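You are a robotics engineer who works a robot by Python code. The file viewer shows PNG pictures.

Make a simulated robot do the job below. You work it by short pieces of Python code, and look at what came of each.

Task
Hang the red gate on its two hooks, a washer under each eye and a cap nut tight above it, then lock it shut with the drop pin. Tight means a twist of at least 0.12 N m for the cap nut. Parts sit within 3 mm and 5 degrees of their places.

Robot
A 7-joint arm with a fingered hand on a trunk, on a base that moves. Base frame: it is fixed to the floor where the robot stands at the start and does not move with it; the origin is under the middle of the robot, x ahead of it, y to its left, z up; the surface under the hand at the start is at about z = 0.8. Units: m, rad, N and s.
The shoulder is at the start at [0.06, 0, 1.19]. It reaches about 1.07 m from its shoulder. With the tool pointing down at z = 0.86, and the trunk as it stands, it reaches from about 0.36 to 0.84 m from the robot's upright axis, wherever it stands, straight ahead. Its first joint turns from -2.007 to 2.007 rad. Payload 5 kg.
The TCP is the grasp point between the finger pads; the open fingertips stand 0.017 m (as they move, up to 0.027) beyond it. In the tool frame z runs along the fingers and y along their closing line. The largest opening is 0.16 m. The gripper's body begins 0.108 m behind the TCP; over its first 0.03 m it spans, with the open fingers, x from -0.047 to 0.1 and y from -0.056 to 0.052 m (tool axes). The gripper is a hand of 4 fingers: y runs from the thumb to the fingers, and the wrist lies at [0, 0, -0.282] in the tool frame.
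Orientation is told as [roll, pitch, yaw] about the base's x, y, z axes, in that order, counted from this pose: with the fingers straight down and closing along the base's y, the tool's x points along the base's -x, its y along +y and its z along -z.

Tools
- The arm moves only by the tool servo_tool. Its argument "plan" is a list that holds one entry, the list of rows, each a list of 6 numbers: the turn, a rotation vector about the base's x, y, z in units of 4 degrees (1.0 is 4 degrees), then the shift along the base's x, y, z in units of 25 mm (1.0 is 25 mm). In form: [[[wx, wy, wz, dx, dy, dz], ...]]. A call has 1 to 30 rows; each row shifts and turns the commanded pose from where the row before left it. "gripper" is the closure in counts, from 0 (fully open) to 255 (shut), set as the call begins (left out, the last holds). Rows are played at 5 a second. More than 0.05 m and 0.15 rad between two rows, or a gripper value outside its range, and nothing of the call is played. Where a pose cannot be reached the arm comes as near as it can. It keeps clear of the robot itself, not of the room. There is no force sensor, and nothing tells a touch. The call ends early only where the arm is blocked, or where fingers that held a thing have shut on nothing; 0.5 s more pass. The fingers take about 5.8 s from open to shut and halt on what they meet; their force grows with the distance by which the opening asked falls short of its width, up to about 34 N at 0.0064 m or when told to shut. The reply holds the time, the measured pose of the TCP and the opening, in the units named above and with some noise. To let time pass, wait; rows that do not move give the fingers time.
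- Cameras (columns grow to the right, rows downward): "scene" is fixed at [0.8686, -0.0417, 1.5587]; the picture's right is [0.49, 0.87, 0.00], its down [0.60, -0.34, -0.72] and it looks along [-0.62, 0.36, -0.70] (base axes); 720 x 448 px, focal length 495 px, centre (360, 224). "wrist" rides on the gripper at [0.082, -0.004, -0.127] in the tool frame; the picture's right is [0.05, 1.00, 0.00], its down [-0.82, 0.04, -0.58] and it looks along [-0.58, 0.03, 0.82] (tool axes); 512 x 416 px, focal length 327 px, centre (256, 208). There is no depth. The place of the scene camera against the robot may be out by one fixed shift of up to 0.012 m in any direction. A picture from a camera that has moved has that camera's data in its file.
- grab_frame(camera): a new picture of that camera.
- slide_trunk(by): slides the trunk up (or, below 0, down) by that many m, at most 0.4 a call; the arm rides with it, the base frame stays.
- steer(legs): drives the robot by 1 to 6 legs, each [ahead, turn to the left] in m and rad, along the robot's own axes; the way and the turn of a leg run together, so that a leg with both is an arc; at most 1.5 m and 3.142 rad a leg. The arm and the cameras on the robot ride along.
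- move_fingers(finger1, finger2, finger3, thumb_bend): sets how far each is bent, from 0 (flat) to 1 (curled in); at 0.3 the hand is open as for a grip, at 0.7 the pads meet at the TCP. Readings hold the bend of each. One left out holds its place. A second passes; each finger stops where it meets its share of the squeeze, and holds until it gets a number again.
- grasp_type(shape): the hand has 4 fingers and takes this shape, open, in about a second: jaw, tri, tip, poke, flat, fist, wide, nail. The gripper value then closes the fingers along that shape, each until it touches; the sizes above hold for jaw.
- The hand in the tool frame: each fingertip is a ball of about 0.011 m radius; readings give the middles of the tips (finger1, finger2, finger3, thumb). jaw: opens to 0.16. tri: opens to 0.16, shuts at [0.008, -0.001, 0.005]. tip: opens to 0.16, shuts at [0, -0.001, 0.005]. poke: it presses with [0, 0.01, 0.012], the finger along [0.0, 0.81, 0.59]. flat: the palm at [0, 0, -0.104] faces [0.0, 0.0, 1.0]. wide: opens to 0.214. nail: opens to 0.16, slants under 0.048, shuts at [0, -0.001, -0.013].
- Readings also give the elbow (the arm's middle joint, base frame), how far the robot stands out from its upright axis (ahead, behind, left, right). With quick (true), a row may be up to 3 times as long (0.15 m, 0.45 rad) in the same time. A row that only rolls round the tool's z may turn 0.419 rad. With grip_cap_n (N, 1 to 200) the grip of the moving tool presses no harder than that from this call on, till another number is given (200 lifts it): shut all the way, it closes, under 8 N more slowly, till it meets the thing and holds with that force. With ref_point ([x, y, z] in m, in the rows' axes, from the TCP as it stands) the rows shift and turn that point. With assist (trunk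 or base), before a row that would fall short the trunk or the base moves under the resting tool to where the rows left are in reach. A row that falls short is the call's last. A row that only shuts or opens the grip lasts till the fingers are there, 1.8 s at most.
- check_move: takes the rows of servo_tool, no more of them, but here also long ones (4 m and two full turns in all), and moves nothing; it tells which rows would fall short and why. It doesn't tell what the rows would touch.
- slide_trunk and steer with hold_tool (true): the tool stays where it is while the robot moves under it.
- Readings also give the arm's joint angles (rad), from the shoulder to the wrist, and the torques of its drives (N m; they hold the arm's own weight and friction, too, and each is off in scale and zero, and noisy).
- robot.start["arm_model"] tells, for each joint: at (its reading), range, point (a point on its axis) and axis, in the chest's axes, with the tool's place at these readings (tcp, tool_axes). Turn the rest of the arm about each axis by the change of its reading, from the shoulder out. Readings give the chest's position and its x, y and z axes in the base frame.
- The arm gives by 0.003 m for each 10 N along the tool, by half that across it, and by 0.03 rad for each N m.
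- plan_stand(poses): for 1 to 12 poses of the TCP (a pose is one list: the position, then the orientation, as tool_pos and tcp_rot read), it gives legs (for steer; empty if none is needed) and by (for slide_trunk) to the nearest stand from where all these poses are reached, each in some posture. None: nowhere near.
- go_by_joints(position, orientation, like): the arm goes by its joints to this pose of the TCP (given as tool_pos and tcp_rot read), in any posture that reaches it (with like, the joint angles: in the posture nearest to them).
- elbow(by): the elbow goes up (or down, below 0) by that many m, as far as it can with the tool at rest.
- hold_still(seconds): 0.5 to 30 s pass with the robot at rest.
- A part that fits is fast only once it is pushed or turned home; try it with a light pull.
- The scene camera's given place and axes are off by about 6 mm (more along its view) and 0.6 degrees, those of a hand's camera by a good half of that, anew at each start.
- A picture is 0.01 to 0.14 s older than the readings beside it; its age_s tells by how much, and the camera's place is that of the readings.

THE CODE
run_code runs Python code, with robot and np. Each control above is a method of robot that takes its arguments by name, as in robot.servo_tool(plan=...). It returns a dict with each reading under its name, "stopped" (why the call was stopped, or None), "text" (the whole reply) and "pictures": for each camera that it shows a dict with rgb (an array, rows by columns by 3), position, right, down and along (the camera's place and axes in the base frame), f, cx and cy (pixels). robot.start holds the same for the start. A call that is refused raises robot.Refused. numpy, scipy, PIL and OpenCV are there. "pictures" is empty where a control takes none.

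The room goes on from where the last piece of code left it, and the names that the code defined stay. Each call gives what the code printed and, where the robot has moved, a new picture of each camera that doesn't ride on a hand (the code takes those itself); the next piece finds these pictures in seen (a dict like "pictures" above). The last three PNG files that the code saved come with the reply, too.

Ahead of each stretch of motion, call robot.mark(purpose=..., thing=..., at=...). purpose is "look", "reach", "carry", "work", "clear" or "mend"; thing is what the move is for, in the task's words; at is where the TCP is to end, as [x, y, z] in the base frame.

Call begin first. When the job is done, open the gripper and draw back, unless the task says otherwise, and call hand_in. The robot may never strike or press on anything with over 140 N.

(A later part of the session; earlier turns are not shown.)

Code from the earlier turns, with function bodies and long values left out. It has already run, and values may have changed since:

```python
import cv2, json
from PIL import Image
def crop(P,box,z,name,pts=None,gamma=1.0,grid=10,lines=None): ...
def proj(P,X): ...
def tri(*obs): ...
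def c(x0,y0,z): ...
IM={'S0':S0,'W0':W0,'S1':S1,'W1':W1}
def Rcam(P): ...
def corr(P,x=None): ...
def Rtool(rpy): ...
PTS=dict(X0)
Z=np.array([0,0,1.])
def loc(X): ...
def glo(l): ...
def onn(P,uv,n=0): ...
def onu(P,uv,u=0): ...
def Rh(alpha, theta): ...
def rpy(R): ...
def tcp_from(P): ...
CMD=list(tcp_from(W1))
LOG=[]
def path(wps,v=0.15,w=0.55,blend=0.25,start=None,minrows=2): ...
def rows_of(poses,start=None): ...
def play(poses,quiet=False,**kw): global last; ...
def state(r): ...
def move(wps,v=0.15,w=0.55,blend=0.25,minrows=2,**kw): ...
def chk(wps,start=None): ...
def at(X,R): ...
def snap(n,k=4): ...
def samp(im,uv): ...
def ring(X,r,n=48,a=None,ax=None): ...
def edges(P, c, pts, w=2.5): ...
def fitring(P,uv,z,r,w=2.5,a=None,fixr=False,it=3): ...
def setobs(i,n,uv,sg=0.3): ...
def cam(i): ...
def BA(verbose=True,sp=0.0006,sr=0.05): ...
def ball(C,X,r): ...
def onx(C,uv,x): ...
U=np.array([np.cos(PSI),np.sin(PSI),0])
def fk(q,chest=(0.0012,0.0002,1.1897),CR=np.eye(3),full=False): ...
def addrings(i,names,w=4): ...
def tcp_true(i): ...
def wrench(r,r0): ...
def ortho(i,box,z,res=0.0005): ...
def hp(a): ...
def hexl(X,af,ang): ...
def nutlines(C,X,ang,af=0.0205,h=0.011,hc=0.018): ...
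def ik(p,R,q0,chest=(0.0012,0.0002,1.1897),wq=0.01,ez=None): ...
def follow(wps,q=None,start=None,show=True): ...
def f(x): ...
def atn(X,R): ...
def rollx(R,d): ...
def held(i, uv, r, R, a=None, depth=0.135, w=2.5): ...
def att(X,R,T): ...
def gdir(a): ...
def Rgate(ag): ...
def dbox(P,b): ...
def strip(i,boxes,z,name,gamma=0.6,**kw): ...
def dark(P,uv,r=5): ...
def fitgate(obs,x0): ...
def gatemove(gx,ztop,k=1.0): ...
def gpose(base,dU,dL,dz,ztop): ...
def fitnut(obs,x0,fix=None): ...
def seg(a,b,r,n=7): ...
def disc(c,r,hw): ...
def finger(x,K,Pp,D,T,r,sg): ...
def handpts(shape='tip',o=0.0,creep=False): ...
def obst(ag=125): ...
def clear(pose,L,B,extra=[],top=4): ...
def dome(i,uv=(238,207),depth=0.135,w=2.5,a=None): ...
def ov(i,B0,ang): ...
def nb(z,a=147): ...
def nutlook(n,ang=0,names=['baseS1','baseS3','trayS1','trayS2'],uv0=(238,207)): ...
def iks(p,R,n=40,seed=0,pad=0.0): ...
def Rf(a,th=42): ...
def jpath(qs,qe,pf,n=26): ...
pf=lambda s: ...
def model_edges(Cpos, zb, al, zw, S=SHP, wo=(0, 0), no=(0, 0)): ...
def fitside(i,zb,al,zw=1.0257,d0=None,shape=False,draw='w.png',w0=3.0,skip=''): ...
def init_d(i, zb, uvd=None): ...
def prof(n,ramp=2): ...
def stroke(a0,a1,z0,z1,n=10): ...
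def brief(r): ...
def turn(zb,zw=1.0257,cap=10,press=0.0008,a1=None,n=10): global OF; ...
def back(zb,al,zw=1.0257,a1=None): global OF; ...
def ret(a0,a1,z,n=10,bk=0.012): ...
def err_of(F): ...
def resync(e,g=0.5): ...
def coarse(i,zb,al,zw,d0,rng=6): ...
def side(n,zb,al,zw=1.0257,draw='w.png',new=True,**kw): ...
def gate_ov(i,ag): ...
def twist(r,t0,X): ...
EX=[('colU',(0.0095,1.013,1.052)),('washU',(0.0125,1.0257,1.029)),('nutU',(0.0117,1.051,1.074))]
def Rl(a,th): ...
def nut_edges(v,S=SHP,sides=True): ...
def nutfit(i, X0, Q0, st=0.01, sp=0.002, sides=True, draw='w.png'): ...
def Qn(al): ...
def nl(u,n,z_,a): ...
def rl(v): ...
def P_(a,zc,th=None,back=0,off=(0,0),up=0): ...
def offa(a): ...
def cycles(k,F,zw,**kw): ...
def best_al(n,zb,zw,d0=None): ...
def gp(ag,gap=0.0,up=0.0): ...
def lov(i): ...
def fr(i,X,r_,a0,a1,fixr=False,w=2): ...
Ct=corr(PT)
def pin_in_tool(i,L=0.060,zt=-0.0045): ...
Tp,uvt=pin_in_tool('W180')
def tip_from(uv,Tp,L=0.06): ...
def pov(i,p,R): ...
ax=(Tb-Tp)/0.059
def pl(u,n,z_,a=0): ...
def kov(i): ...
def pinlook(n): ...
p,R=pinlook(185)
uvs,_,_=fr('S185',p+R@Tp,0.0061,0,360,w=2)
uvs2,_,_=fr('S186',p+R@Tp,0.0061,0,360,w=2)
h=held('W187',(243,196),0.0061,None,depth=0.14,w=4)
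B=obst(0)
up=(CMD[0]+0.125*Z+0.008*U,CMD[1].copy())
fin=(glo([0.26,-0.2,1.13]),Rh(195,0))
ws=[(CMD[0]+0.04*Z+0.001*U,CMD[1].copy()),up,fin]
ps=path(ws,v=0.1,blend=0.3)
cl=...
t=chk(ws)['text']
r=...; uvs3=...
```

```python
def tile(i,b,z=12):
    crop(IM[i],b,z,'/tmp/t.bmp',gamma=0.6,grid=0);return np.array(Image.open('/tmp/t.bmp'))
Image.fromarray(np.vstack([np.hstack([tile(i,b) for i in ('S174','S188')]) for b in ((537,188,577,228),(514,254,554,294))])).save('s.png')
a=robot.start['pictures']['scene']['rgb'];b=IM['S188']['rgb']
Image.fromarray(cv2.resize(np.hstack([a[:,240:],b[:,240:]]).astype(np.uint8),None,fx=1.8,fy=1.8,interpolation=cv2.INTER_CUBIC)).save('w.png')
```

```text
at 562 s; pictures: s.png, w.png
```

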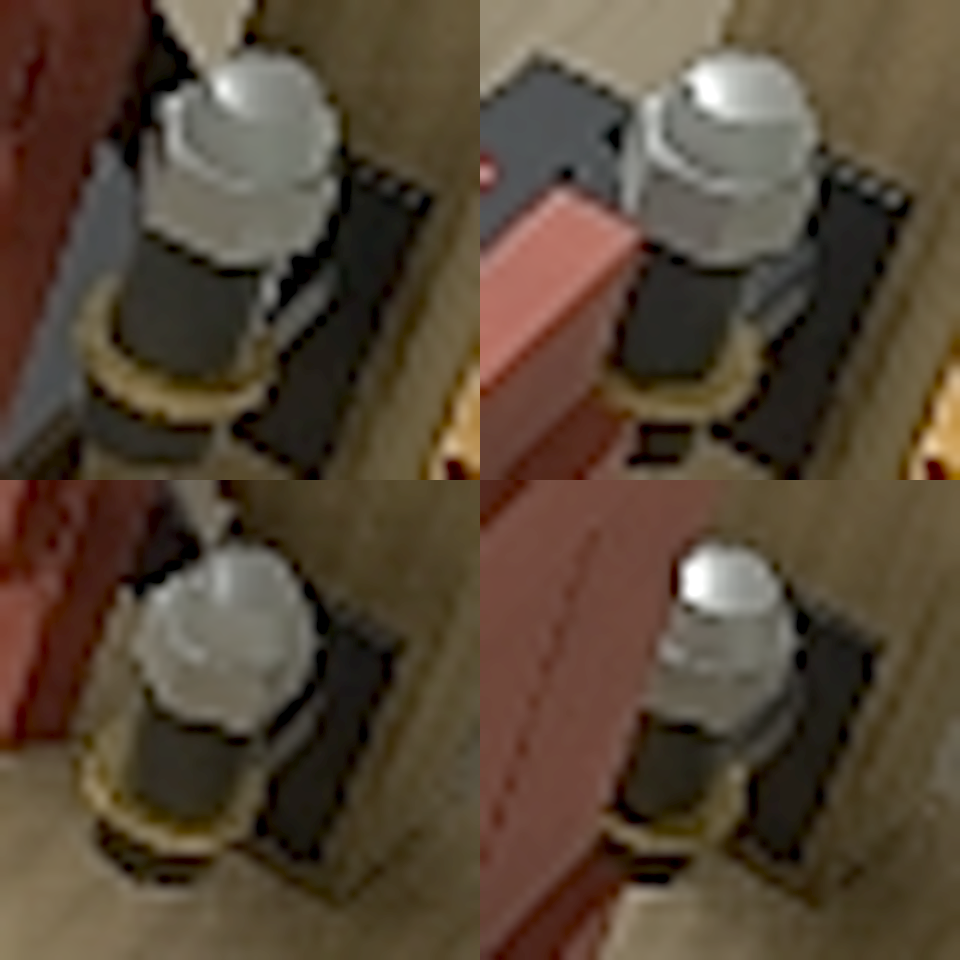

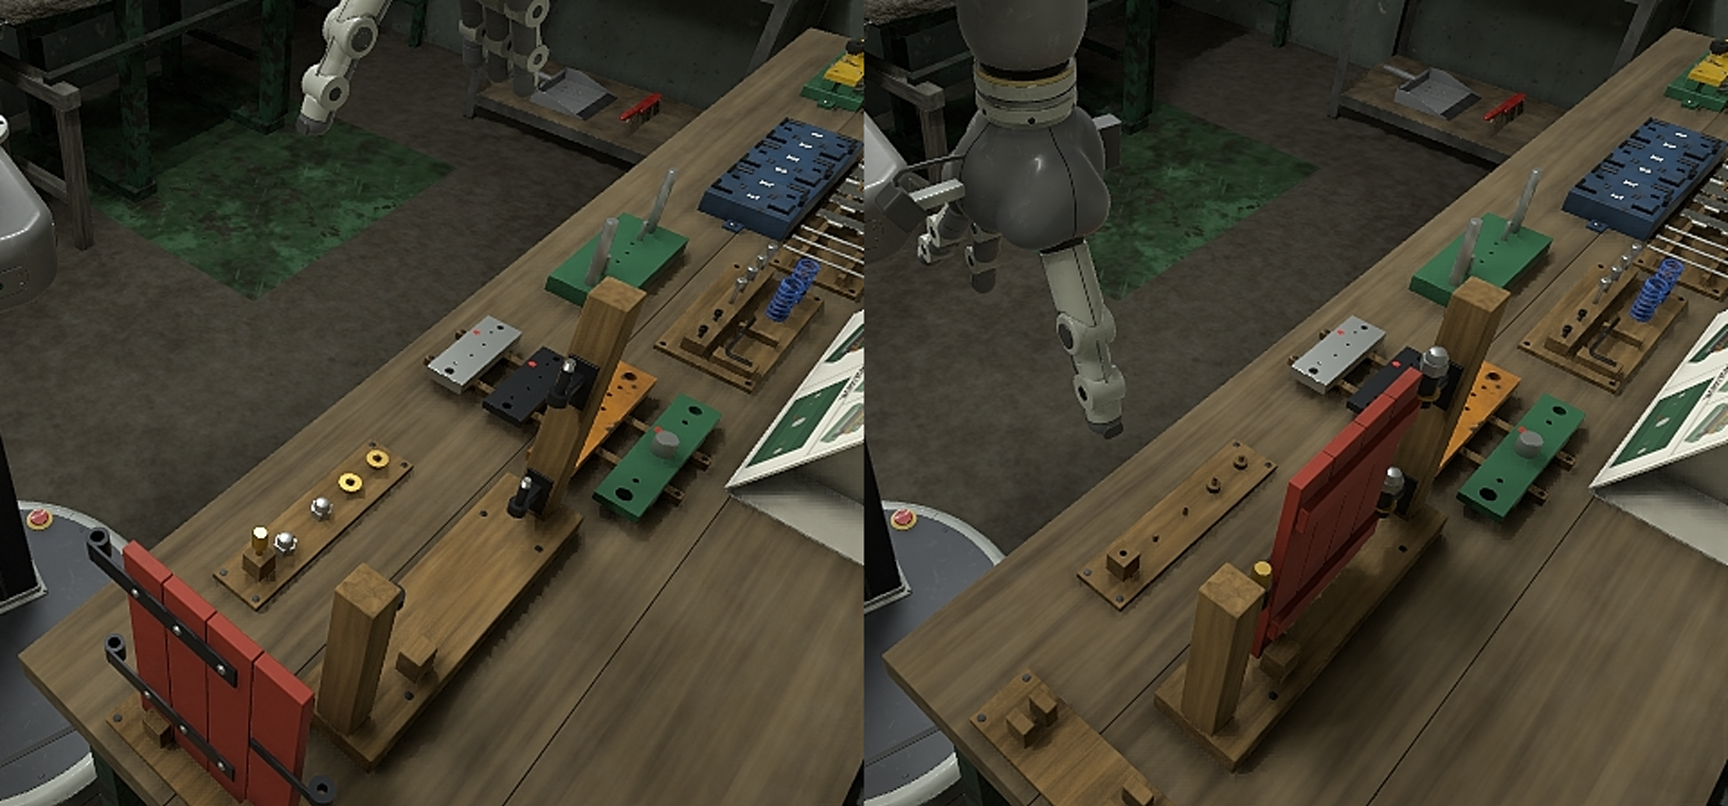

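Request:
hand_in()

```text
Handed in.
```

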